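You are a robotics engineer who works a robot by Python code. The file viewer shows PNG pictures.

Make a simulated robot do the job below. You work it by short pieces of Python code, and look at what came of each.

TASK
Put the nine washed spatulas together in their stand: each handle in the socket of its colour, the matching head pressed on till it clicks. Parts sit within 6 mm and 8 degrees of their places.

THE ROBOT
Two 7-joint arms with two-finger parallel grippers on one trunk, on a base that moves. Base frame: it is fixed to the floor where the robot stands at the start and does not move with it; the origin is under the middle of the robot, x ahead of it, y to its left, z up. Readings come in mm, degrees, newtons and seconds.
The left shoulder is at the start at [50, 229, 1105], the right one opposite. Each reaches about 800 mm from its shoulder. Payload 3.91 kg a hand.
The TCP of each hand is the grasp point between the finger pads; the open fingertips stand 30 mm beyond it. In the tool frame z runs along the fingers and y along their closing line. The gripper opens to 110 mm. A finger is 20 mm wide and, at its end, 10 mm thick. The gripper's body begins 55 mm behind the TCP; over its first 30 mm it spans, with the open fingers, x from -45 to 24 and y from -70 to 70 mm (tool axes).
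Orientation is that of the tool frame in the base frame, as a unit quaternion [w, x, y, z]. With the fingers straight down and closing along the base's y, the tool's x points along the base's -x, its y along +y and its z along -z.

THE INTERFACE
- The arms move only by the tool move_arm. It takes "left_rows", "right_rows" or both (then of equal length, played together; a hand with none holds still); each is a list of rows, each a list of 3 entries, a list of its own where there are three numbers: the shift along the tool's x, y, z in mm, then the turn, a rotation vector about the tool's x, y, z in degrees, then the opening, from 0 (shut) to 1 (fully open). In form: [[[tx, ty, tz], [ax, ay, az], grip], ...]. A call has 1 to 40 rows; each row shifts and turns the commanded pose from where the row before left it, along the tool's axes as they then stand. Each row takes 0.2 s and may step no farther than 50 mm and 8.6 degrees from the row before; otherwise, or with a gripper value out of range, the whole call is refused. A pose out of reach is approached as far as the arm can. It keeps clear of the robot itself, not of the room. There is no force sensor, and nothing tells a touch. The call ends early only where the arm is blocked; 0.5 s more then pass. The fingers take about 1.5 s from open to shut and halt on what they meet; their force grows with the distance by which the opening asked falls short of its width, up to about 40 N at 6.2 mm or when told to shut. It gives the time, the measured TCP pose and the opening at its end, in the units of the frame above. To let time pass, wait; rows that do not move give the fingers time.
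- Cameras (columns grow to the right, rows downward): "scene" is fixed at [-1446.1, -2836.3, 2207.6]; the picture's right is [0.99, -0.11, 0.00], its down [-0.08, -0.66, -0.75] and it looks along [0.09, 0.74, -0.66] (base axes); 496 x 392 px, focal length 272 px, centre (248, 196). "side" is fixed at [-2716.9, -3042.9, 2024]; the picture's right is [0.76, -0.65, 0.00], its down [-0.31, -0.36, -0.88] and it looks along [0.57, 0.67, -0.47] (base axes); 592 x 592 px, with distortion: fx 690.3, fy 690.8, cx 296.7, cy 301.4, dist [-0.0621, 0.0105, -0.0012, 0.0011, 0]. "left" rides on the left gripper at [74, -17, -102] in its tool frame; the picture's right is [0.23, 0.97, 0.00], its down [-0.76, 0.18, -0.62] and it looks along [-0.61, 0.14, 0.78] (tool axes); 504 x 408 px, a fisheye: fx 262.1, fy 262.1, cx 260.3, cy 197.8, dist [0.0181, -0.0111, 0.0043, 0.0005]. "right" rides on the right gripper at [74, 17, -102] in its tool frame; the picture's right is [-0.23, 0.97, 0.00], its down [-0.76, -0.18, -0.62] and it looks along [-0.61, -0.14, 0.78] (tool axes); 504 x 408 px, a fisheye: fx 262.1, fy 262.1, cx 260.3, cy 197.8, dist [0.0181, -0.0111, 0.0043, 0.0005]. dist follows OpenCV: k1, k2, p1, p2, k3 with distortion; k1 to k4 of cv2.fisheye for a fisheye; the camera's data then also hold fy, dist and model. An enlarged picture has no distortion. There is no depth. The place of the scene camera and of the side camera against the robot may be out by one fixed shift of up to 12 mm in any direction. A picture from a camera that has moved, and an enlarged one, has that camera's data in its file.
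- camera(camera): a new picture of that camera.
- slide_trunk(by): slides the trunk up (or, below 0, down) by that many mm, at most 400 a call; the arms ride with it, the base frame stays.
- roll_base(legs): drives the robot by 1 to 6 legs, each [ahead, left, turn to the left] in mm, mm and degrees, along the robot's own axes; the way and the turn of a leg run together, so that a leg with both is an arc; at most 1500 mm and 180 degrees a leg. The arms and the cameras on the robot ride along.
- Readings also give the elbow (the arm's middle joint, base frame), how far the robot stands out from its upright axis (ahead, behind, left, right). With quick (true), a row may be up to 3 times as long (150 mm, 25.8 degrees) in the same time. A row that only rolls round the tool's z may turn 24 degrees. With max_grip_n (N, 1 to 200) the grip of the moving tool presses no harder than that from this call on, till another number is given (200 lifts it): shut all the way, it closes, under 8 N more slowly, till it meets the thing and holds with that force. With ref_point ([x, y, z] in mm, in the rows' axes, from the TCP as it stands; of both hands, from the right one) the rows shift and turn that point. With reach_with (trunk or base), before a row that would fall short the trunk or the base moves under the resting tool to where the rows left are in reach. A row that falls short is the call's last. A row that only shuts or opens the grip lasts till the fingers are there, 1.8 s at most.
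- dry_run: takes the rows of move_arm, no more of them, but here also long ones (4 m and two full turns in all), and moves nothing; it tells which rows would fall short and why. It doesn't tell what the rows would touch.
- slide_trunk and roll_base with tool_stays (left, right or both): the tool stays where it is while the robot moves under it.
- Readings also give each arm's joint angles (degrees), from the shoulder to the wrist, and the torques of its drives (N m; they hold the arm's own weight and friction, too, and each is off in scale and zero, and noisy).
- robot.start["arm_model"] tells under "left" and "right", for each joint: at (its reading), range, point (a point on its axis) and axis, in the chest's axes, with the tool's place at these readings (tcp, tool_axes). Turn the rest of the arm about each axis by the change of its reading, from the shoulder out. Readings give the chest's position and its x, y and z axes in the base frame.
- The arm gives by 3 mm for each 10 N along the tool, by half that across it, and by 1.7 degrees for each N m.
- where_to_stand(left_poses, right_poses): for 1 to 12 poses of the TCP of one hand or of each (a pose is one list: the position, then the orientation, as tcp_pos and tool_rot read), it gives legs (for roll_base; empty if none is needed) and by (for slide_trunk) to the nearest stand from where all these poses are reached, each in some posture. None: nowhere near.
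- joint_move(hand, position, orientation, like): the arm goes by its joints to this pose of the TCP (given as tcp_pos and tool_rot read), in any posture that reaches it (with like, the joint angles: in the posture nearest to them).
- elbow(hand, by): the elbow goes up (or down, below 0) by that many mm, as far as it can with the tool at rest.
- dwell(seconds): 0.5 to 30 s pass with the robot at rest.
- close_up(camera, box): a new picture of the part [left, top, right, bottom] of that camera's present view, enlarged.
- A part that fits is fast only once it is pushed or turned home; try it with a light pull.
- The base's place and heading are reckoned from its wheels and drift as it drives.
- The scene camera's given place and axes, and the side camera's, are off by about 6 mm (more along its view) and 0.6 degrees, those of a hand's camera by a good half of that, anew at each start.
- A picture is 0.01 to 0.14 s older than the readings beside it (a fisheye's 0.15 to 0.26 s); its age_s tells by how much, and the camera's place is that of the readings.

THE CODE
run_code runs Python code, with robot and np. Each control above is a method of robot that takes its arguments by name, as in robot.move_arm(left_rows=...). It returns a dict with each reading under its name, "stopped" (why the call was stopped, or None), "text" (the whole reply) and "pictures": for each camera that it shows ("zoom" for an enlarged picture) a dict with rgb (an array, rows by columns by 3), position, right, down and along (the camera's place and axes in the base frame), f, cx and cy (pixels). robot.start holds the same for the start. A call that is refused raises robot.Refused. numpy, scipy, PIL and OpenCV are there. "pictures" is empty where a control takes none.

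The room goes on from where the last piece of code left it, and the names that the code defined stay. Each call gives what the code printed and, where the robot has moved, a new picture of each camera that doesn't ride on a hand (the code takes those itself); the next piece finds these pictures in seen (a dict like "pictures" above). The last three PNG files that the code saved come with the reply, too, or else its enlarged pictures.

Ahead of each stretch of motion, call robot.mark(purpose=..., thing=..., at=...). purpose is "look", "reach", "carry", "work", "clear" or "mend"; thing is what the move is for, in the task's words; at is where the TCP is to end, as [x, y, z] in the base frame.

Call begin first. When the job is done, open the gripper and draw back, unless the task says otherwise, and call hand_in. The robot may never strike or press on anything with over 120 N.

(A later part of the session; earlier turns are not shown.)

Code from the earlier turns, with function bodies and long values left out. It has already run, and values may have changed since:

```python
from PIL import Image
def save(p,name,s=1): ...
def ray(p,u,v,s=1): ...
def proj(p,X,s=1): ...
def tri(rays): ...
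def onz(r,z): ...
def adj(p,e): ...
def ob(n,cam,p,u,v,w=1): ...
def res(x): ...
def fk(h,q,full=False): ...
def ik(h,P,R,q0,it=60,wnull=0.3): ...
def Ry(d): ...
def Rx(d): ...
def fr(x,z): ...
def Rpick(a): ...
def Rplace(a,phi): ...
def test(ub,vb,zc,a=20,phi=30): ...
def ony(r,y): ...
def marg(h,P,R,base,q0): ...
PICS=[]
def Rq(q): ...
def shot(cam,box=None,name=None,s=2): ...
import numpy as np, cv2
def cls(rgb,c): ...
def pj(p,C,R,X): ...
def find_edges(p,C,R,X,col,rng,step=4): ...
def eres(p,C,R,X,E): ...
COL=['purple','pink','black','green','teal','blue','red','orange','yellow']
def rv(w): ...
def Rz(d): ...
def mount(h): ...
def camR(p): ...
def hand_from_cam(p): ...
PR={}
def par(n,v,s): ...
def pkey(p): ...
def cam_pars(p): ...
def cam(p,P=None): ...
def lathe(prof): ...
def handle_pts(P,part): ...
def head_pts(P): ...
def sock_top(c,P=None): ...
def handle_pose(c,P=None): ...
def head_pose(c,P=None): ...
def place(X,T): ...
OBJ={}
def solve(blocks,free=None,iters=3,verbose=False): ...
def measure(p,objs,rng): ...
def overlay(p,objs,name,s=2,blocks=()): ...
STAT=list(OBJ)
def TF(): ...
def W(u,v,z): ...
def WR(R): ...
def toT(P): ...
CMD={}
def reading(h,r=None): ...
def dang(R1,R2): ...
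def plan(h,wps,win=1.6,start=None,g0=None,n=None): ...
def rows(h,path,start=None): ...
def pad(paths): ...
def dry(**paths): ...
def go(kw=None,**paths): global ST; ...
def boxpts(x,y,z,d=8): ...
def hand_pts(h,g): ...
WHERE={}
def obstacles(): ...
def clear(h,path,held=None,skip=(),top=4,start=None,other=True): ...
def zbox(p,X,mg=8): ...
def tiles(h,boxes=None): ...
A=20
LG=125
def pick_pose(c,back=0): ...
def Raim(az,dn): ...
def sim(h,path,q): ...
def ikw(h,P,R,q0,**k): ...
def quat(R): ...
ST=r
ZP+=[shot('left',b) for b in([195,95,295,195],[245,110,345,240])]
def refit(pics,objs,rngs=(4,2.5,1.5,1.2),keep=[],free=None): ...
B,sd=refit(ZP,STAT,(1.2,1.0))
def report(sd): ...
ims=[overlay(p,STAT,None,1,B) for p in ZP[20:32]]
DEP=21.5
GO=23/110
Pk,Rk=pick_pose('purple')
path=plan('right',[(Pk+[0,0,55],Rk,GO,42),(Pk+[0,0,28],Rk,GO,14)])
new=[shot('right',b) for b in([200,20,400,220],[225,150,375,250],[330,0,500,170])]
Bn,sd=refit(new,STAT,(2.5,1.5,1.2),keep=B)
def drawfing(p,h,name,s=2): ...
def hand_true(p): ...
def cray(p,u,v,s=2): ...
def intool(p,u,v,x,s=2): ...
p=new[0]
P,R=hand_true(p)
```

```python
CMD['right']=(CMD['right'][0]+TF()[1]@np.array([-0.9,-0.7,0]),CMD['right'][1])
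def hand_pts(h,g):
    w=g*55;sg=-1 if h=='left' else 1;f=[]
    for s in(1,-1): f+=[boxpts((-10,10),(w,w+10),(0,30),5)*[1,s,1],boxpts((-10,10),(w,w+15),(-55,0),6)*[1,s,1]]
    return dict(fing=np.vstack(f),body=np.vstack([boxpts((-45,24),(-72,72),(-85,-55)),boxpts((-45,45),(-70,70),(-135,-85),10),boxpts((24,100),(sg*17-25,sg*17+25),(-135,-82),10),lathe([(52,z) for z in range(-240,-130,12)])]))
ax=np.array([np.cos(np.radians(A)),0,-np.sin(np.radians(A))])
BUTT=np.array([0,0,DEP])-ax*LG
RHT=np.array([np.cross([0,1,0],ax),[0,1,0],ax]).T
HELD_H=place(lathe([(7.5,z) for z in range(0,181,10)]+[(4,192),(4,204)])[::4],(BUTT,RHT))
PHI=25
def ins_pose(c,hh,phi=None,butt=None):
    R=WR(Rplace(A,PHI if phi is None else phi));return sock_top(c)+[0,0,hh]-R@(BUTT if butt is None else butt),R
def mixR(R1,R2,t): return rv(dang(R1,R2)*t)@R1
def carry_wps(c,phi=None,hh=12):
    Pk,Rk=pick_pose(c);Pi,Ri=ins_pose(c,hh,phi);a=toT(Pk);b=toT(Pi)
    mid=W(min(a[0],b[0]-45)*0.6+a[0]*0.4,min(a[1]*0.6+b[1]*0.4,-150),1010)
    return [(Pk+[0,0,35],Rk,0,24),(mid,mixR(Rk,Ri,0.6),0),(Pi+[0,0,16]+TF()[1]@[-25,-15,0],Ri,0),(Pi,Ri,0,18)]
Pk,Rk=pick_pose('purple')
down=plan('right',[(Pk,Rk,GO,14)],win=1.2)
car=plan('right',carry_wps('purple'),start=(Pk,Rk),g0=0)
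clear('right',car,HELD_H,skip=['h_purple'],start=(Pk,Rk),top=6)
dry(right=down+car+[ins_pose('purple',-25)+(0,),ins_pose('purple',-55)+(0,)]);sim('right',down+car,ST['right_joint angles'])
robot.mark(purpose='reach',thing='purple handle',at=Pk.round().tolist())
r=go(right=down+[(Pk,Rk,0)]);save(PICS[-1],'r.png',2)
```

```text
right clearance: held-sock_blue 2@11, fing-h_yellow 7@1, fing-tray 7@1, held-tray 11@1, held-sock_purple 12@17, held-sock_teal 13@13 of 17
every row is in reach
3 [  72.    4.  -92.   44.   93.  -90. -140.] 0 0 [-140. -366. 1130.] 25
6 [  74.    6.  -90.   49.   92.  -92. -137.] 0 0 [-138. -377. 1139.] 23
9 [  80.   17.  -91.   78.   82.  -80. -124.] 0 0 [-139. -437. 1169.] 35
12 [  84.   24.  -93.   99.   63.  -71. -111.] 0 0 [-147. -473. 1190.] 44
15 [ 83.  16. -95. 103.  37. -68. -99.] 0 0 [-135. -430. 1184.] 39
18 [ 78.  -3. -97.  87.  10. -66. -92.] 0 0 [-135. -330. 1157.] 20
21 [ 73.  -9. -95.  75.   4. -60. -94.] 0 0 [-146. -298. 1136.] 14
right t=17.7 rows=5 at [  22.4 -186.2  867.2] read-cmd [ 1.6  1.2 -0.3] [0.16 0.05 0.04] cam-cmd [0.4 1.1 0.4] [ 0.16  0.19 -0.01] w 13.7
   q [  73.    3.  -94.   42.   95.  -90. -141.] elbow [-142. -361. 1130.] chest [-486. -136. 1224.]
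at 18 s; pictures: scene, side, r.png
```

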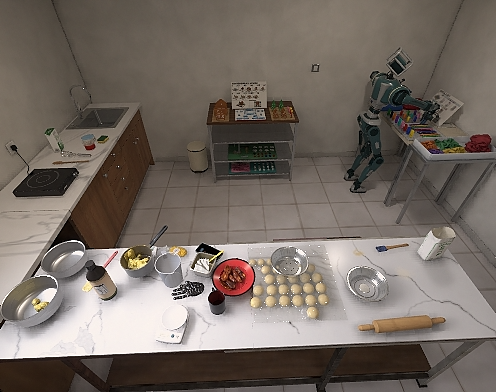

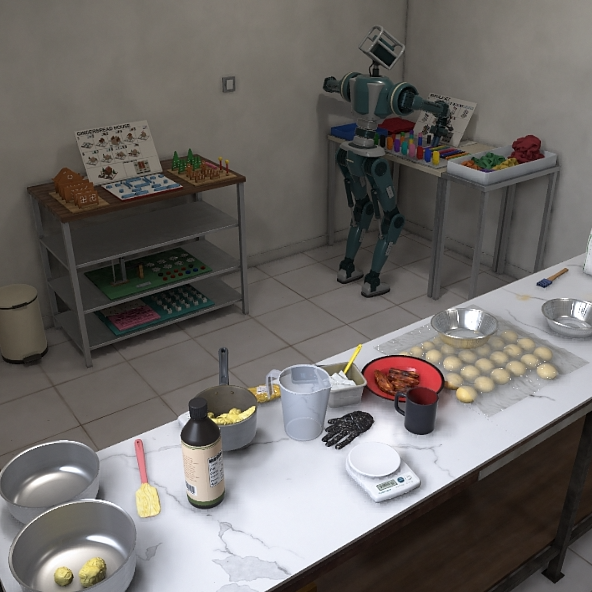

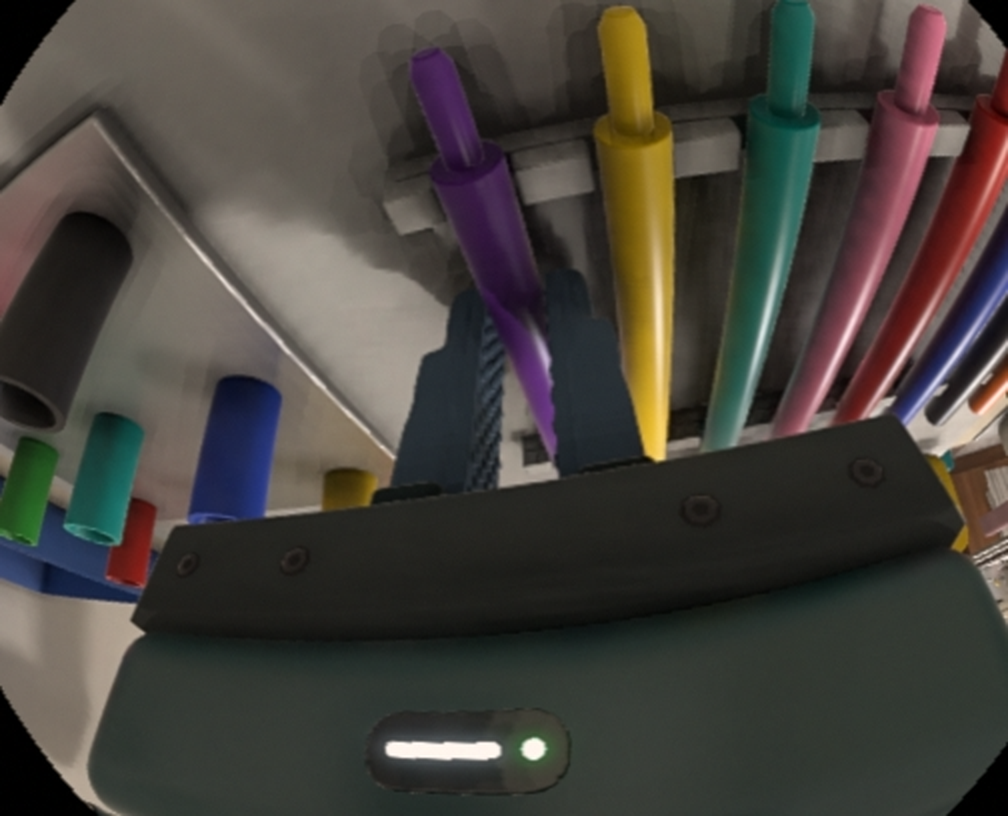

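```python
def cam_pars(p):
    if p['cam'] in('left','right'):
        k=pkey(p)
        if k not in PR:
            Pc,Rc=hand_from_cam(p);P,R=reading(p['cam'],p['st']);R0=camR(p)
            par(k,np.r_[R0.T@(P-Pc)*0.4,R0.T@dang(Rc,R)*0.3],np.array([.6,.6,.6,.12,.12,.12]))
        return ['cal_'+p['cam'],k]
    return ['cal_'+p['cam']]
def static():
    o=['s_'+c for c in COL]
    for c in COL:
        if WHERE.get('h_'+c,'rack')=='rack': o+=['h0_'+c,'h1_'+c]
        if WHERE.get('d_'+c,'row')=='row': o+=['d_'+c]
    return o
def free_obj(name,kind,c,T,sig):
    par(name,[0]*6,np.array(sig,float));T=(T[0].copy(),T[1].copy());TR=TF()[1]
    pose=lambda P=None:(T[0]+TR@(P or PR)[name][:3],rv(TR@(P or PR)[name][3:])@T[1])
    if kind=='h':
        for k in(0,1): OBJ[name+'#%d'%k]=(lambda P,k=k:place(handle_pts(P,k),pose(P)),c,[name])
        return [name+'#0',name+'#1'],pose
    OBJ[name+'#0']=(lambda P:place(head_pts(P),pose(P)),c,[name]);return [name+'#0'],pose
def handle_pts(P,part):
    r,Lb,Lt,rp,ch=P['hdim']
    if part==0: return lathe([(r-ch,0),(r,ch*1.5),(r,Lb)])
    return lathe([(rp,Lb+4),(rp,Lt-3.5),(rp-1.6,Lt-0.3)])
WHERE['h_purple']='hand'
new=[shot('right',b) for b in([190,10,370,190],[0,90,150,280],[330,0,500,170])]
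ob,pose=free_obj('f_pick_purple','h','purple',handle_pose('purple'),[1,1,1,.3,.5,.5])
Bn,sd=refit(new,static()+ob,(2,1.2,1.0),keep=B)
P,R=hand_true(new[0]);print('hand-cmd',(P-CMD['right'][0])@TF()[1],dang(CMD['right'][1],R),'handle moved',PR['f_pick_purple'],sd['f_pick_purple'])
print('butt in tool',R.T@(pose()[0]-P),BUTT,R.T@pose()[1][:,2],ax);B+=Bn
overlay(new[0],static()+ob,'a.png',2,Bn)
def carry_wps(c,phi=None,hh=12):
    Pk,Rk=pick_pose(c);Pi,Ri=ins_pose(c,hh,phi);a=toT(Pk);b=toT(Pi)
    mid=W(min(a[0],b[0]-45)*0.6+a[0]*0.4,min(a[1]*0.6+b[1]*0.4,-160),1040)
    return [(Pk+[0,0,35],Rk,0,24),(mid,mixR(Rk,Ri,0.6),0),(Pi+[0,0,22]+TF()[1]@[-25,-15,0],Ri,0),(Pi,Ri,0,18)]
car=plan('right',carry_wps('purple'))
m=clear('right',car,HELD_H,top=7)
robot.mark(purpose='carry',thing='purple handle',at=ins_pose('purple',-50)[0].round().tolist())
r=go(right=car);save(PICS[-1],'r.png',2);shot('left',name='l.png');
```

```text
Traceback (most recent call last):
  File "code22", line 30, in <module>
    Bn,sd=refit(new,static()+ob,(2,1.2,1.0),keep=B)
          ~~~~~^^^^^^^^^^^^^^^^^^^^^^^^^^^^^^^^^^^^
  File "code18", line 6, in refit
    Bn=sum([measure(p,objs,rng) for p in pics],[]);sd=solve(keep+Bn,free=free,verbose=rng==rngs[-1])
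                                                      ~~~~~^^^^^^^^^^^^^^^^^^^^^^^^^^^^^^^^^^^^^^^^^
IndexError: index 112 is out of bounds for axis 0 with size 96
at 18 s; pictures: 081_zoom.png, 082_zoom.png, 083_zoom.png
```

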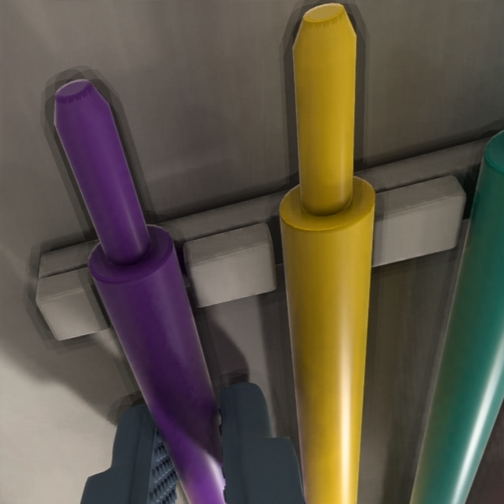

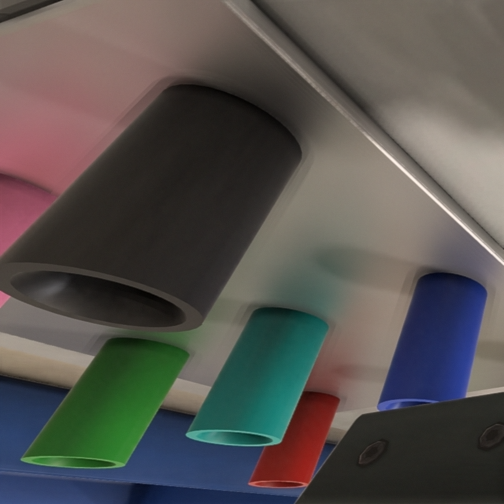

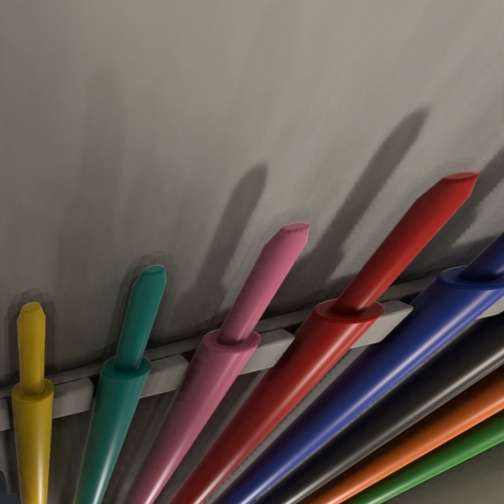

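```python
ZP+=[p for p in PICS if p['cam']=='right' and abs(p['st']['time']-16.1)<.01 and 'model' not in p]
B,sd=refit(ZP,STAT,(1.2,1.0))
Bn,sd=refit(new,static()+ob,(2,1.2,1.0),keep=B)
P,R=hand_true(new[0]);print('hand-cmd',(P-CMD['right'][0])@TF()[1],dang(CMD['right'][1],R),'handle moved',PR['f_pick_purple'],sd['f_pick_purple'])
print('butt in tool',R.T@(pose()[0]-P),BUTT,R.T@pose()[1][:,2],ax);B+=Bn
print(PR['hdim'],PR['stand'],PR['cal_right'])
overlay(new[0],static()+ob,'a.png',2,Bn)
def carry_wps(c,phi=None,hh=12):
    Pk,Rk=pick_pose(c);Pi,Ri=ins_pose(c,hh,phi);a=toT(Pk);b=toT(Pi)
    mid=W(min(a[0],b[0]-45)*0.6+a[0]*0.4,min(a[1]*0.6+b[1]*0.4,-160),1040)
    return [(Pk+[0,0,35],Rk,0,24),(mid,mixR(Rk,Ri,0.6),0),(Pi+[0,0,22]+TF()[1]@[-25,-15,0],Ri,0),(Pi,Ri,0,18)]
car=plan('right',carry_wps('purple'))
m=clear('right',car,HELD_H,top=7)
assert m>5
robot.mark(purpose='carry',thing='purple handle',at=ins_pose('purple',-50)[0].round().tolist())
r=go(right=car);save(PICS[-1],'r.png',2);shot('left',name='l.png');
```

```text
n 19971 median |r| mm 0.155 p90 0.57
n 20917 median |r| mm 0.153 p90 0.57
hand-cmd [ 0.79  0.51 -0.97] [0.13 0.19 0.07] handle moved [-1.33  0.04 -0.42  0.    0.13  0.32] [0.38 0.46 0.86 0.3  0.33 0.11]
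butt in tool [-119.41    0.32   64.89] [-117.46    0.     64.25] [ 0.94 -0.   -0.34] [ 0.94  0.   -0.34]
[  7.37 179.72 204.14   3.93   2.05] [ 738.73 -180.46  887.88   -5.08   80.12   80.14] [-0.44  1.95  3.07 -0.1  -0.36 -0.01]
right clearance: fing-h_yellow 7@1, fing-tray 7@1, held-tray 11@1, held-sock_purple 12@18, held-h_yellow 17@1, held-sock_blue 25@12, held-sock_teal 28@13 of 18
right t=21.8 rows=18 at [  61.8   71.6 1032.2] read-cmd [ 1.5  0.6 -0.7] [-0.31  0.21  0.14] cam-cmd [ 1.6  1.6 -0.8] [-0.2   0.37  0.17] w 13.6
   q [  80.  -10. -102.   74.    9.  -58.  -88.] elbow [-142. -293. 1165.] chest [-486. -135. 1224.]
at 22 s; pictures: scene, side, a.png, r.png, l.png
```

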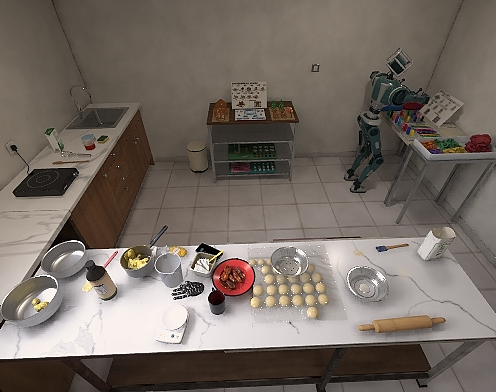

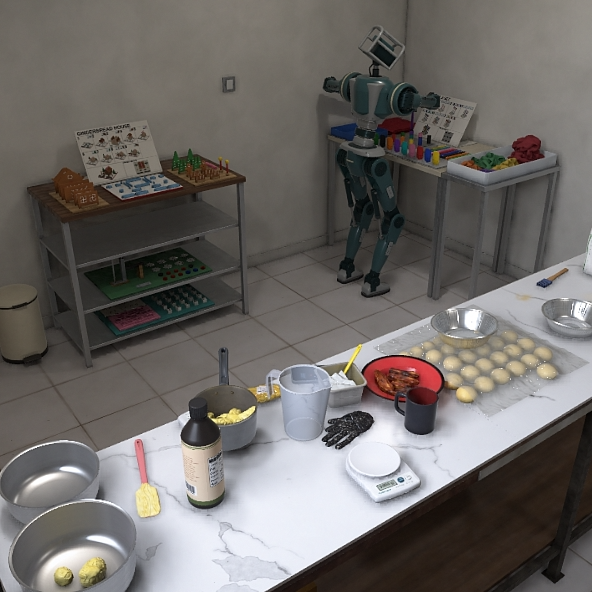

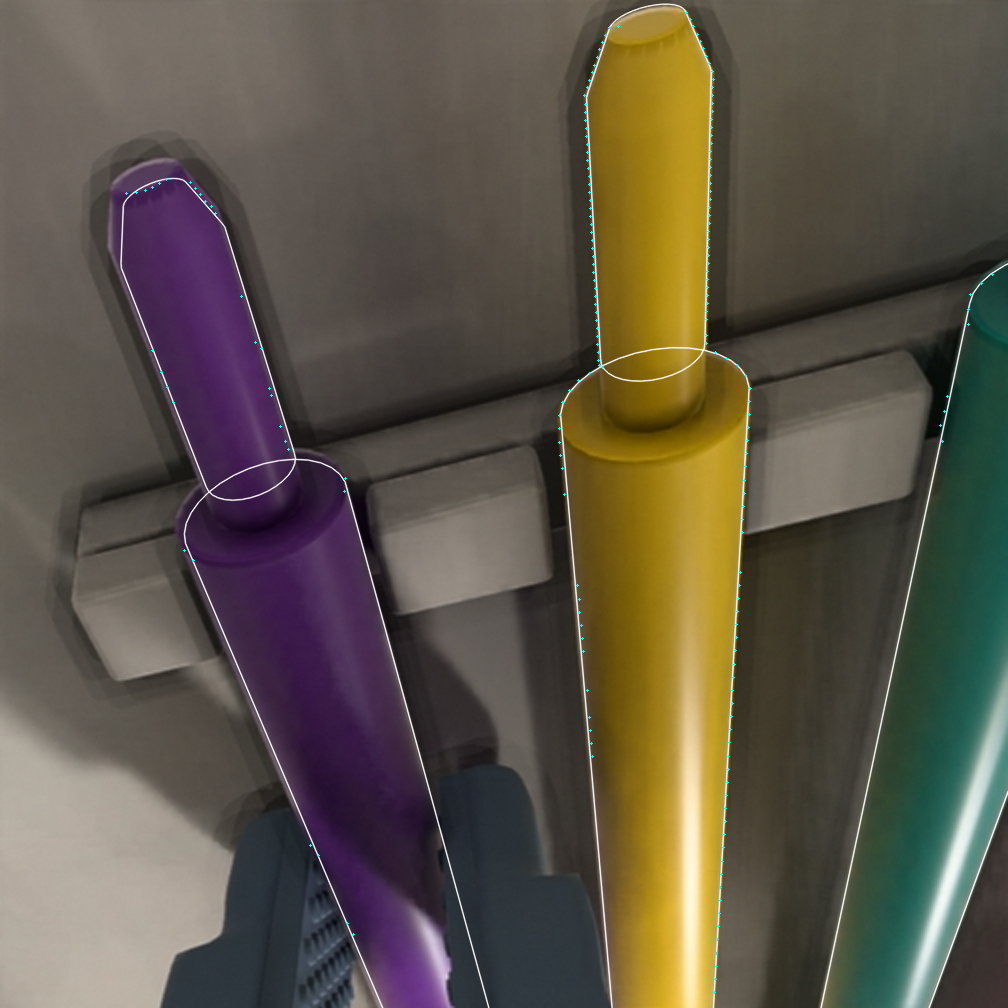

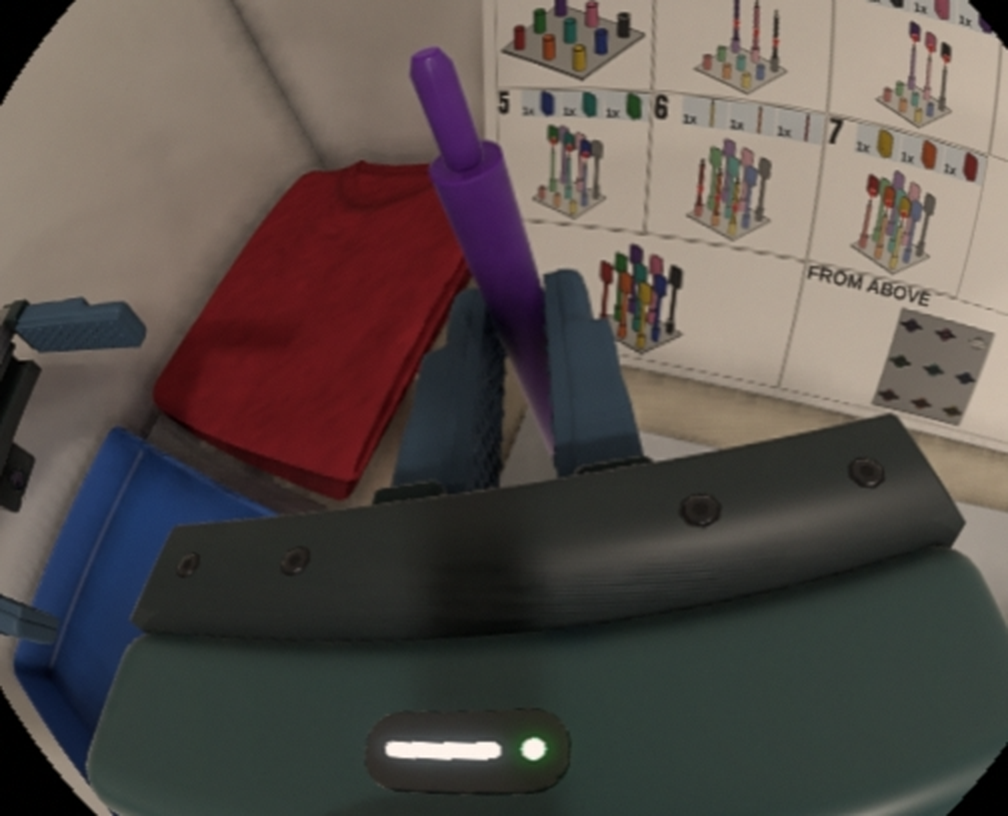

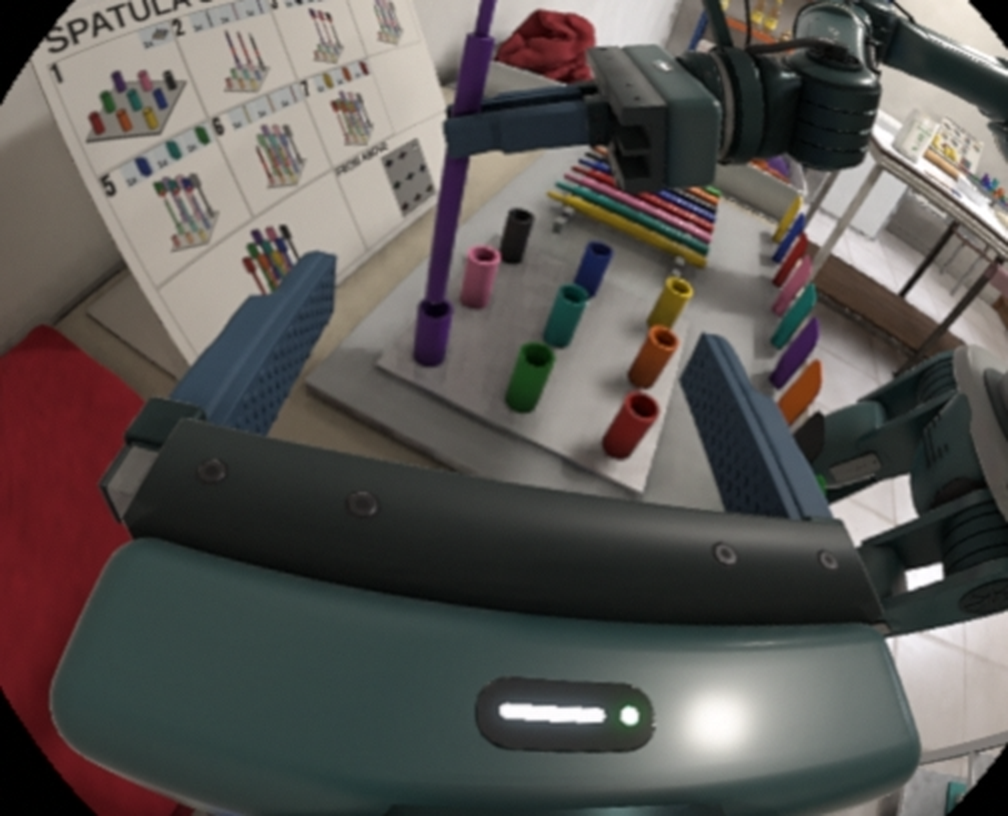

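```python
s=open('vis.py').read()
s=s.replace("m=int(np.ceil(rp*2))+8","kk=int(np.clip(1.6*p['f']/z.mean(),5,12));m=int(np.ceil(rp*2))+kk+3")
s=s.replace("good[:,5:-5]=ins[:,:-10]&~ins[:,10:]&~fin[:,10:]","good[:,kk:-kk]=ins[:,:-2*kk]&~ins[:,2*kk:]&~fin[:,2*kk:]")
s=s.replace("(0.27 if c=='pink' else 0.5)","(0.27 if c=='pink' else 0.36 if c in('purple','green','blue') else 0.45)").replace("(v>0.1)","(v>0.08)")
open('vis.py','w').write(s);exec(s)
FULL={h:shot(h) for h in('side','scene')}
def look(h,X,mg=6,minw=None):
    if h in('left','right'): p=shot(h);e=None
    else: p=FULL[h]
    C,R=cam(p);q=dict(p);q.update(position=C,right=R[:,0],down=R[:,1],along=R[:,2])
    uv=proj(q,X);lo=uv.min(0)-mg;hi=uv.max(0)+mg;H,Wd=p['rgb'].shape[:2]
    c=(lo+hi)/2;half=max((hi-lo).max()/2,(minw or Wd/6)/2)
    b=[max(0,c[0]-half),max(0,c[1]-half),min(Wd-1,c[0]+half),min(H-1,c[1]+half)]
    if b[2]-b[0]<20 or b[3]-b[1]<20: return None
    return shot(h,b)
def crop(p,X,objs,Bn,size=500,mg=25,draw=True):
    C,R=cam(p);uv,z=pj(p,C,R,np.atleast_2d(X));c=(uv.min(0)+uv.max(0))/2;half=(uv.max(0)-uv.min(0)).max()/2+mg*p['f']/z.mean()
    s=int(np.clip(np.ceil(size/2/half),1,6));im=overlay(p,objs if draw else [],None,s,Bn if draw else ())
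    return np.array(Image.fromarray(im).crop([int((c[0]-half)*s),int((c[1]-half)*s),int((c[0]+half)*s),int((c[1]+half)*s)]).resize((size,size),Image.LANCZOS))
def sheet(ims,name,n=3):
    while len(ims)%n and len(ims)>n: ims=ims+[ims[0]*0]
    Image.fromarray(np.vstack([np.hstack(ims[i:i+n]) for i in range(0,len(ims),n)])).save(name)
CNT=[0]
def local(n): return n.startswith(('pose_','f_'))
def meas_handle(c,T,sig=(3,3,3,1,1,.01),cams=('left','side','scene'),rngs=(5,3,2,1.2,1.0),name='a.png',extra=()):
    CNT[0]+=1;nm='f_%s_%d'%(c,CNT[0]);ob,pose=free_obj(nm,'h',c,T,sig);X=np.vstack([OBJ[o][0](PR) for o in ob]);s=sock_top(c)
    ps=[]
    for h in cams:
        ps.append(look(h,np.vstack([X,s-[0,0,50]])))
        if h in('left','right'): ps.append(look(h,np.array([s+[0,0,70],s-[0,0,50]]),minw=100))
    ps=[p for p in ps if p is not None]
    Bn,sd=refit(ps,['s_'+k for k in COL]+ob+list(extra),rngs,free=lambda n:local(n) or n in('cal_side','cal_scene'),keep=[b for b in B if b[0]['cam'] in('side','scene')])
    b,R=pose();print(c,'butt-socket',(b-s)@TF()[1],'tilt u,v',np.degrees(R[:,2]@TF()[1])[:2],'sd',sd[nm][:5],'edges',[sum(len(E['t']) for q,o,E in Bn if q is p and o in ob) for p in ps])
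    sheet([crop(p,np.array([s-[0,0,40],b+R[:,2]*(204 if i!=1 else 60)]),['s_'+c]+ob,Bn,mg=10) for i,p in enumerate(ps)],name,n=2 if len(ps)==4 else 3)
    return b,R
def held_pose(h,Tin): P,R=CMD[h];return P+R@Tin[0],R@Tin[1]
B,sd=refit(ZP,STAT,(1.2,1.0));print(PR['stand'],PR['rack'],PR['cal_left'],PR['cal_right'])
b,R=meas_handle('purple',held_pose('right',(BUTT,RHT)))
```

```text
n 21529 median |r| mm 0.151 p90 0.57
[ 738.65 -180.57  887.78   -5.09   80.12   80.15] [ 601.22 -484.    846.95   -5.08   32.06] [ 1.22  0.27 -5.06  0.02 -0.15 -0.3 ] [-0.48  1.92  3.06 -0.11 -0.37  0.02]
n 5047 median |r| mm 0.195 p90 0.76
purple butt-socket [ 0.63  2.29 11.52] tilt u,v [0.   0.41] sd [0.09 0.18 0.16 0.13 0.06] edges [143, 25, 52, 28]
at 22 s; pictures: a.png
```

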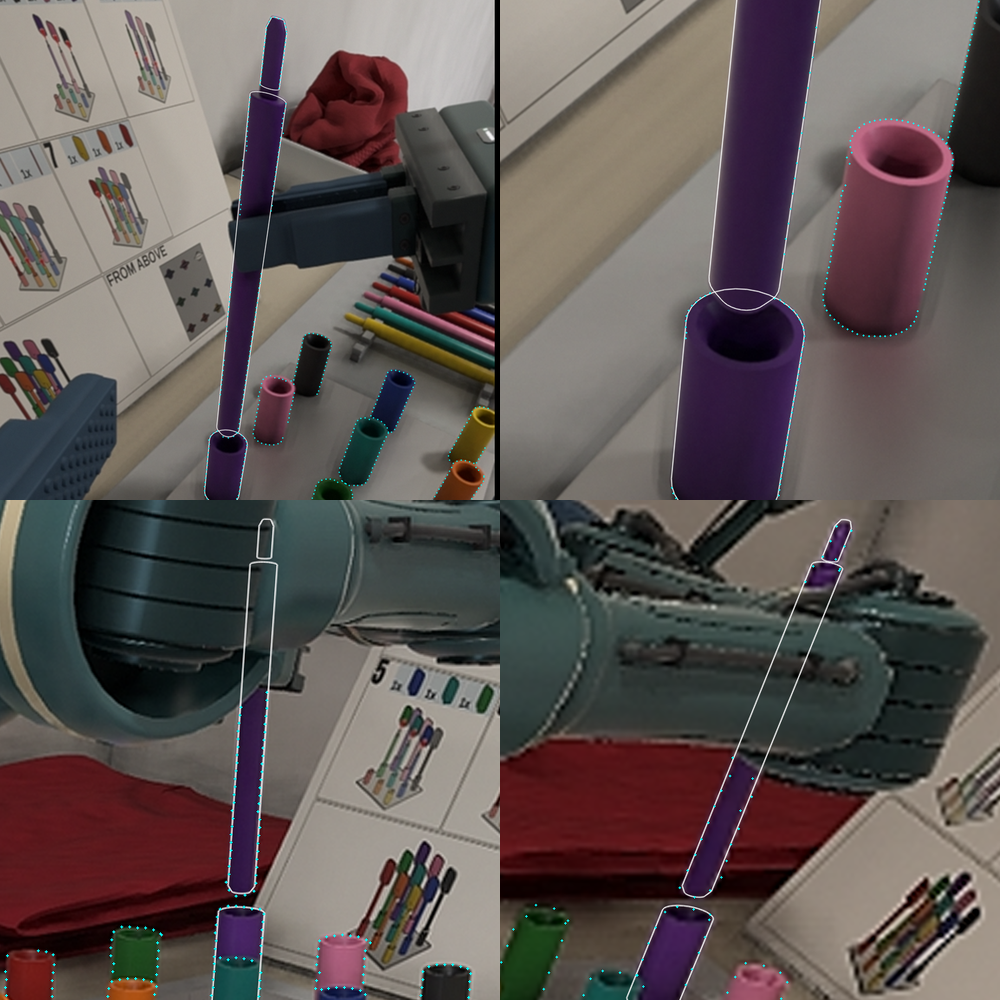

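```python
def align(h,b,R,target,axis=np.array([0,0,1.]),yaw=0):
    P0,R0=CMD[h];w=np.cross(R[:,2],axis);D=Rz(yaw)@rv(np.degrees(w))
    return target+D@(P0-b),D@R0
Z=np.array([0,0,1.])
P0,R0=align('right',b,R,sock_top('purple'))
path=plan('right',[(P0+4*Z,R0,0,7),(P0-8*Z,R0,0,8),(P0-45*Z,R0,0,14)],win=1.2)
robot.mark(purpose='carry',thing='purple handle',at=(P0-50*Z).round().tolist())
r=go(right=path);print(r['right_joint torques'])
b2,R2=meas_handle('purple',(sock_top('purple')-45*Z,np.eye(3)),sig=(1,1,3,1,1,.01),rngs=(4,2,1.2,1.0))
```

```text
right t=23.5 rows=7 at [ 61.2  68.5 975.6] read-cmd [0.6 1.6 1.4] [-0.11  0.1   0.12] cam-cmd [0.5 2.5 0.2] [0.01 0.28 0.17] w 13.6
   q [  73.  -10. -105.   70.    1.  -56.  -83.] elbow [-151. -289. 1132.] chest [-486. -135. 1224.]
[15.77, -2.51, 4.13, 0.52, -0.44, -0.19, -0.06]
n 4913 median |r| mm 0.184 p90 0.73
purple butt-socket [ -0.55   0.6  -44.57] tilt u,v [ 0.22 -0.76] sd [0.18 0.39 0.26 0.27 0.13] edges [106, 23, 29, 14]
at 23 s; pictures: scene, side, a.png
```

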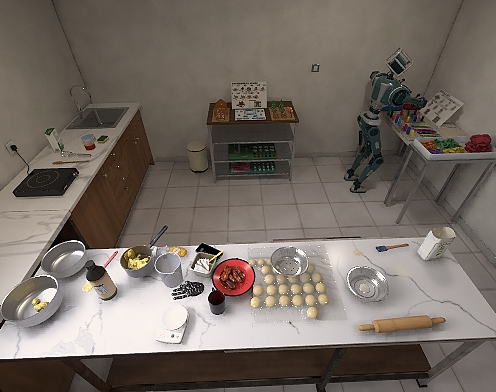

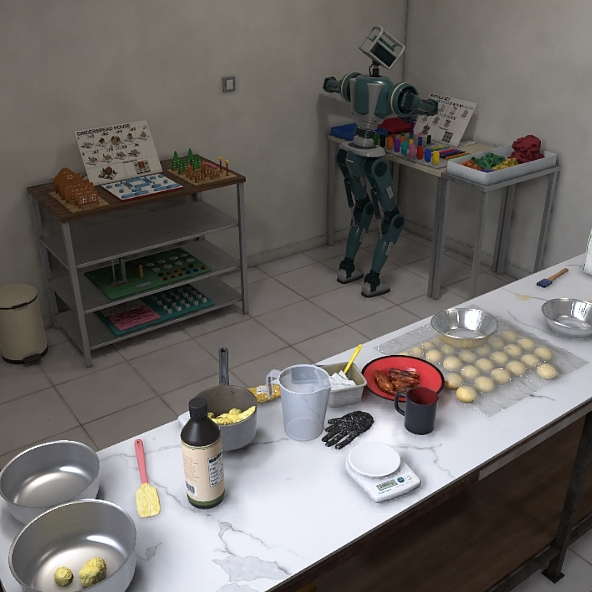

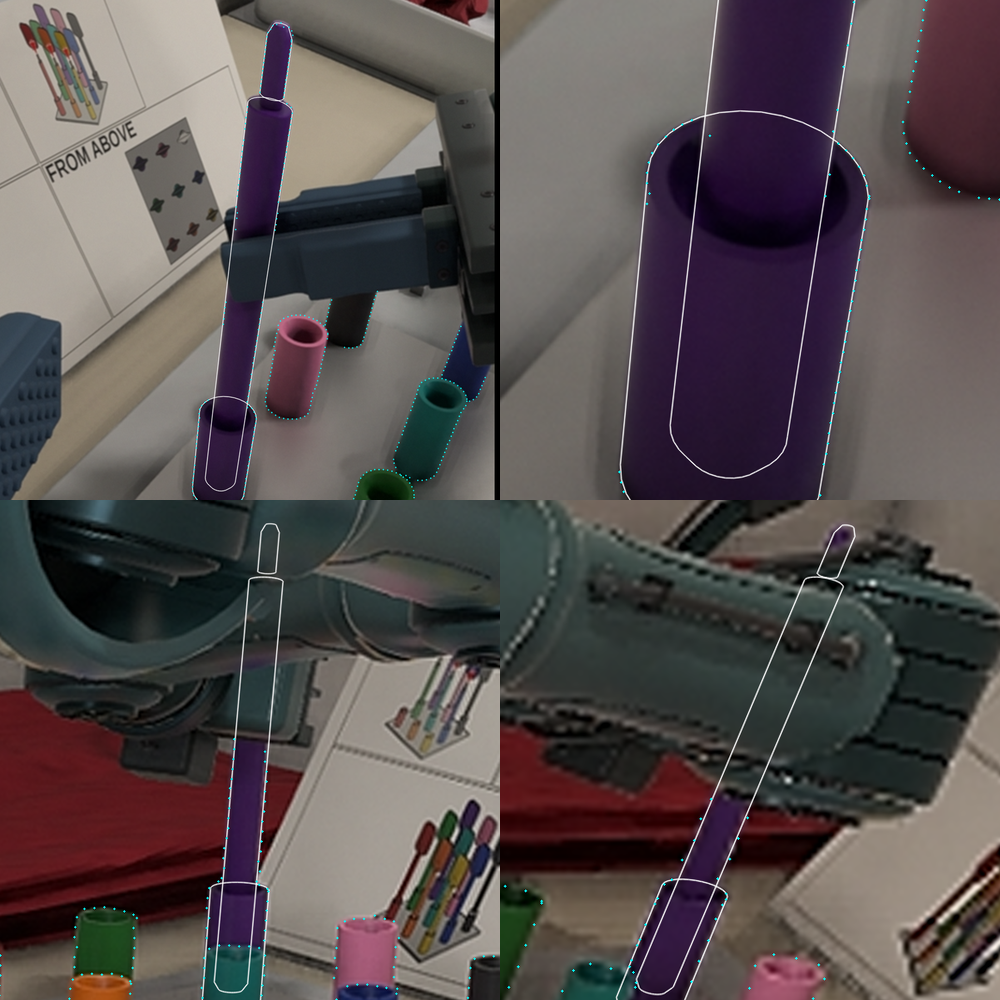

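```python
robot.mark(purpose='work',thing='purple handle',at=(P0-53*Z).round().tolist())
r=go(right=[(P0-50*Z,R0,0),(P0-53.5*Z,R0,0)]);print(r['right_joint torques'])
b2,R2=meas_handle('purple',(sock_top('purple')-50*Z,np.eye(3)),sig=(.5,.5,3,1,1,.01),rngs=(4,2,1.2,1.0))
```

```text
right t=24.0 rows=2 at [ 61.2  68.5 967.1] read-cmd [-0.4  0.4  4.8] [ 0.05 -0.1   0.36] cam-cmd [0.9 1.8 4.7] [ 0.16 -0.18  0.28] w 13.6
   q [  73.  -10. -106.   69.    0.  -55.  -82.] elbow [-149. -290. 1129.] chest [-487. -134. 1222.]
[11.84, -0.92, 2.36, -0.03, 0.1, -0.16, -0.01]
n 4901 median |r| mm 0.183 p90 0.73
purple butt-socket [ -0.4    0.02 -50.06] tilt u,v [ 0.07 -0.77] sd [0.15 0.32 0.22 0.22 0.1 ] edges [106, 24, 28, 14]
at 24 s; pictures: scene, side, a.png
```

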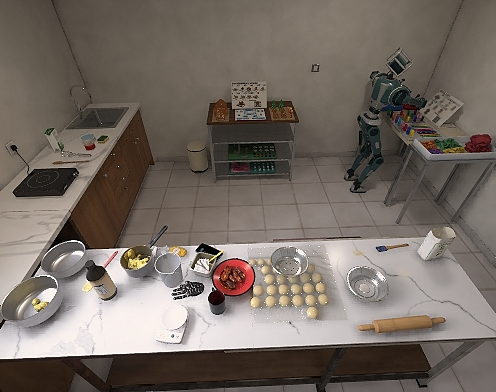

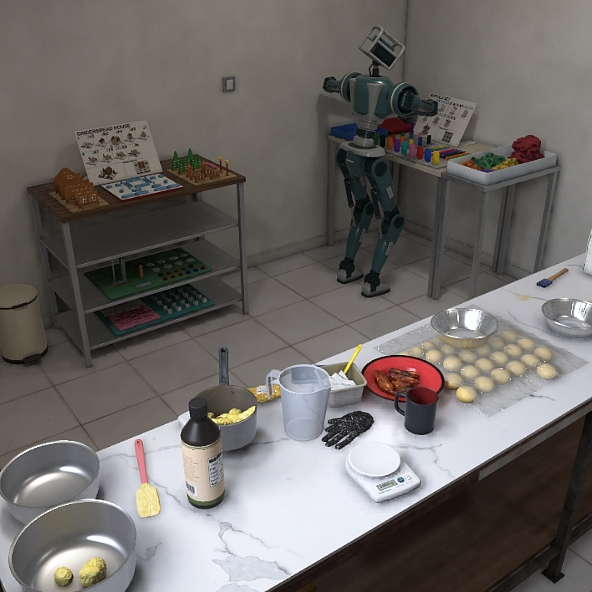

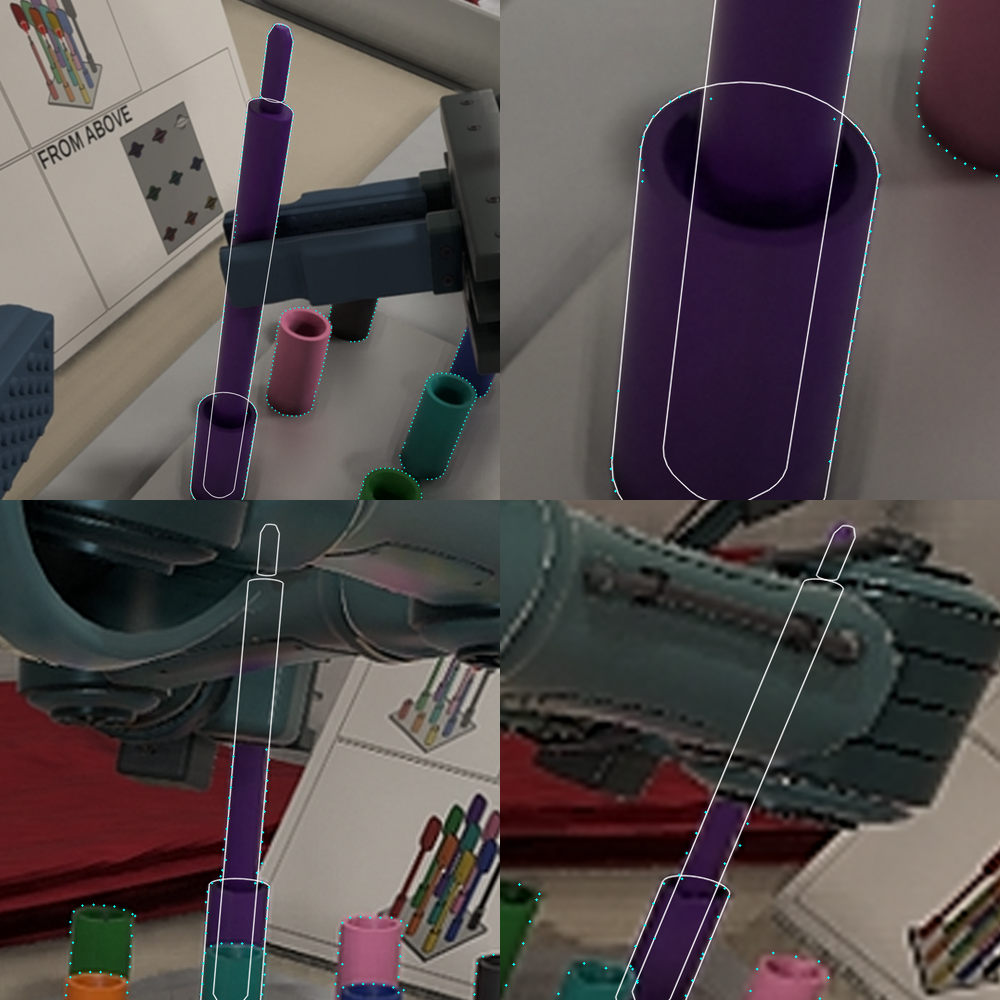

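```python
CMD['right']=(CMD['right'][0]+TF()[1]@np.array([0.7,1.0,0]),CMD['right'][1])
GO=22/110;GR=32/110
def ret_wps(c,start=None,hov=26):
    P,R=start or CMD['right'];d=R[:,2]*[1,1,0];d/=np.linalg.norm(d);Pk,Rk=pick_pose(c);a=toT(Pk);b=toT(P-55*d)
    mid=W(min(b[0],a[0]*0.5+b[0]*0.5),min(a[1]*0.55+b[1]*0.45,-175),985)
    return [(P-55*d+6*Z,R,GR,32),(mid,mixR(R,Rk,0.45),GO),(Pk+(hov+22)*Z,Rk,GO),(Pk+hov*Z,Rk,GO,18)]
def release_and_next(c0,c1,run=True):
    WHERE['h_'+c0]='stand';P,R=CMD['right']
    path=plan('right',ret_wps(c1),g0=GR)
    m=clear('right',path,top=6)
    d=robot.dry_run(right_rows=rows('right',path))['text'];print(d)
    if not run or m<4 or 'short' in d: return None
    robot.mark(purpose='clear',thing=c0+' handle',at=path[2][0].round().tolist())
    go(right=[(P,R,GR)])
    robot.mark(purpose='reach',thing=c1+' handle',at=pick_pose(c1)[0].round().tolist())
    return go(right=path)
def locate(h,boxes,name='b.png'):
    ps=[shot(h,b) for b in boxes];Bn,sd=refit(ps,static(),(3,1.5,1.0),free=local)
    P,R=hand_true(ps[0]);dv=(P-CMD[h][0])@TF()[1];print('hand-cmd',dv,dang(CMD[h][1],R)@TF()[1],'sd',sd[pkey(ps[0])])
    sheet([overlay(p,static(),None,1,Bn) for p in ps],name);return P,R,Bn
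RB=([200,0,400,200],[330,0,503,173],[60,0,260,200])
r=release_and_next('purple','pink')
P,R,Bn=locate('right',RB)
b2,R2=meas_handle('purple',(sock_top('purple')-50*Z,np.eye(3)),sig=(.5,.5,3,1.5,1.5,.01),rngs=(6,4,2,1.2,1.0))
```

```text
right clearance: fing-h_purple 3@1, fing-h_red 8@17, fing-h_pink 8@17, fing-h_teal 8@17, fing-tray 31@17, fing-h_blue 36@17 of 17
every row is in reach
Traceback (most recent call last):
  File "code27", line 24, in <module>
    P,R,Bn=locate('right',RB)
           ~~~~~~^^^^^^^^^^^^
  File "code27", line 19, in locate
    ps=[shot(h,b) for b in boxes];Bn,sd=refit(ps,static(),(3,1.5,1.0),free=local)
                                        ~~~~~^^^^^^^^^^^^^^^^^^^^^^^^^^^^^^^^^^^^
  File "code18", line 6, in refit
    Bn=sum([measure(p,objs,rng) for p in pics],[]);sd=solve(keep+Bn,free=free,verbose=rng==rngs[-1])
                                                      ~~~~~^^^^^^^^^^^^^^^^^^^^^^^^^^^^^^^^^^^^^^^^^
ValueError: need at least one array to concatenate
at 24 s; pictures: scene, side, 115_zoom.png, 116_zoom.png, 117_zoom.png
```

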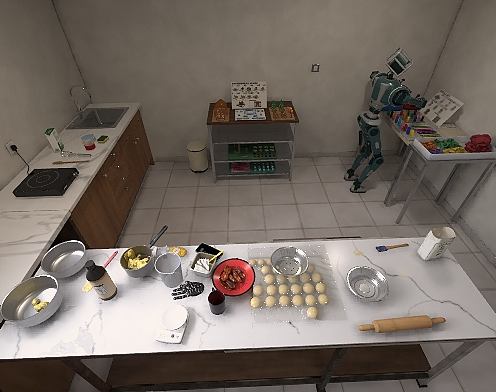

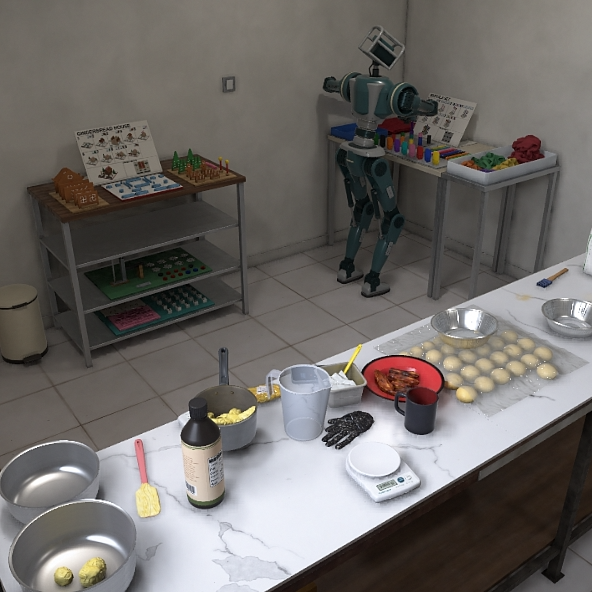

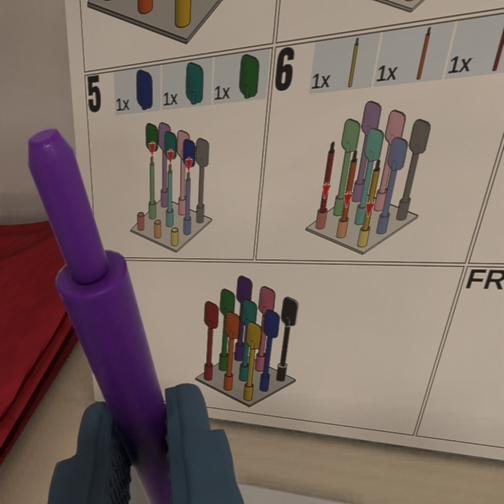

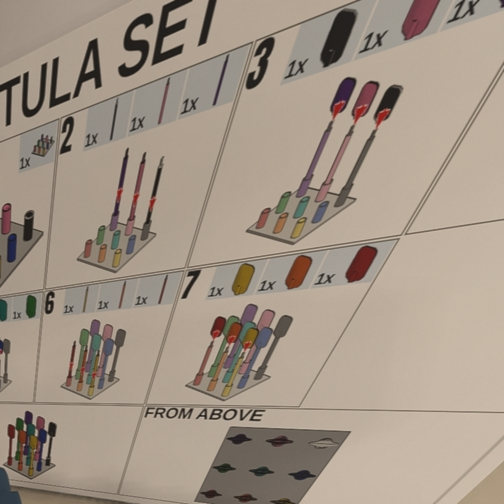

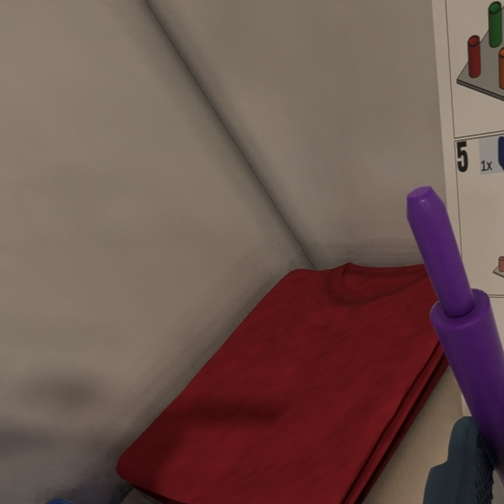

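```python
def release_and_next(c0,c1,run=True):
    WHERE['h_'+c0]='stand';P,R=CMD['right']
    path=plan('right',ret_wps(c1),g0=GR)
    m=clear('right',path,top=6,skip=['h_'+c0]);m2=clear('right',path[2:],top=2,start=path[1][:2])
    d=robot.dry_run(right_rows=rows('right',path))['text'];print(d)
    assert run and min(m,m2)>4 and 'short' not in d
    robot.mark(purpose='clear',thing=c0+' handle',at=path[2][0].round().tolist())
    go(right=[(P,R,GR)])
    robot.mark(purpose='reach',thing=c1+' handle',at=pick_pose(c1)[0].round().tolist())
    return go(right=path)
r=release_and_next('purple','pink')
P,R,Bn=locate('right',RB)
b2,R2=meas_handle('purple',(sock_top('purple')-50*Z,np.eye(3)),sig=(.5,.5,3,1.5,1.5,.01),rngs=(6,4,2,1.2,1.0))
```

```text
right clearance: fing-h_red 8@17, fing-h_pink 8@17, fing-h_teal 8@17, fing-tray 31@17, fing-h_blue 36@17, fing-h_yellow 36@17 of 17
right clearance: fing-h_red 8@15, fing-h_pink 8@15 of 15
every row is in reach
right t=24.8 rows=1 at [ 61.9  69.5 967.1] read-cmd [ 0.1 -0.8 -1.4] [-0.02 -0.21 -0.12] cam-cmd [ 1.1 -0.3  0.3] [ 0.05 -0.03 -0.22] w 31.4
   q [  72.  -11. -106.   68.   -0.  -55.  -82.] elbow [-152. -289. 1122.] chest [-487. -134. 1222.]
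right t=28.8 rows=17 at [  22.3 -282.5  893.2] read-cmd [ 0.2 -1.   0.9] [-0.08  0.06 -0.03] cam-cmd [-0.3 -0.3 -0.1] [-0.1   0.07 -0.13] w 22.1
   q [  77.   20.  -98.   58.   99.  -89. -142.] elbow [-147. -451. 1155.] chest [-486. -135. 1226.]
n 1270 median |r| mm 0.127 p90 0.38
hand-cmd [-1.04 -0.76 -0.85] [-0.27  0.18 -0.08] sd [0.04 0.06 0.04 0.03 0.01 0.01]
n 5061 median |r| mm 0.176 p90 0.70
purple butt-socket [ -0.19  -0.09 -49.67] tilt u,v [-0.01  0.09] sd [0.12 0.24 0.16 0.12 0.06] edges [128, 36, 56, 28]
at 29 s; pictures: scene, side, b.png, a.png
```

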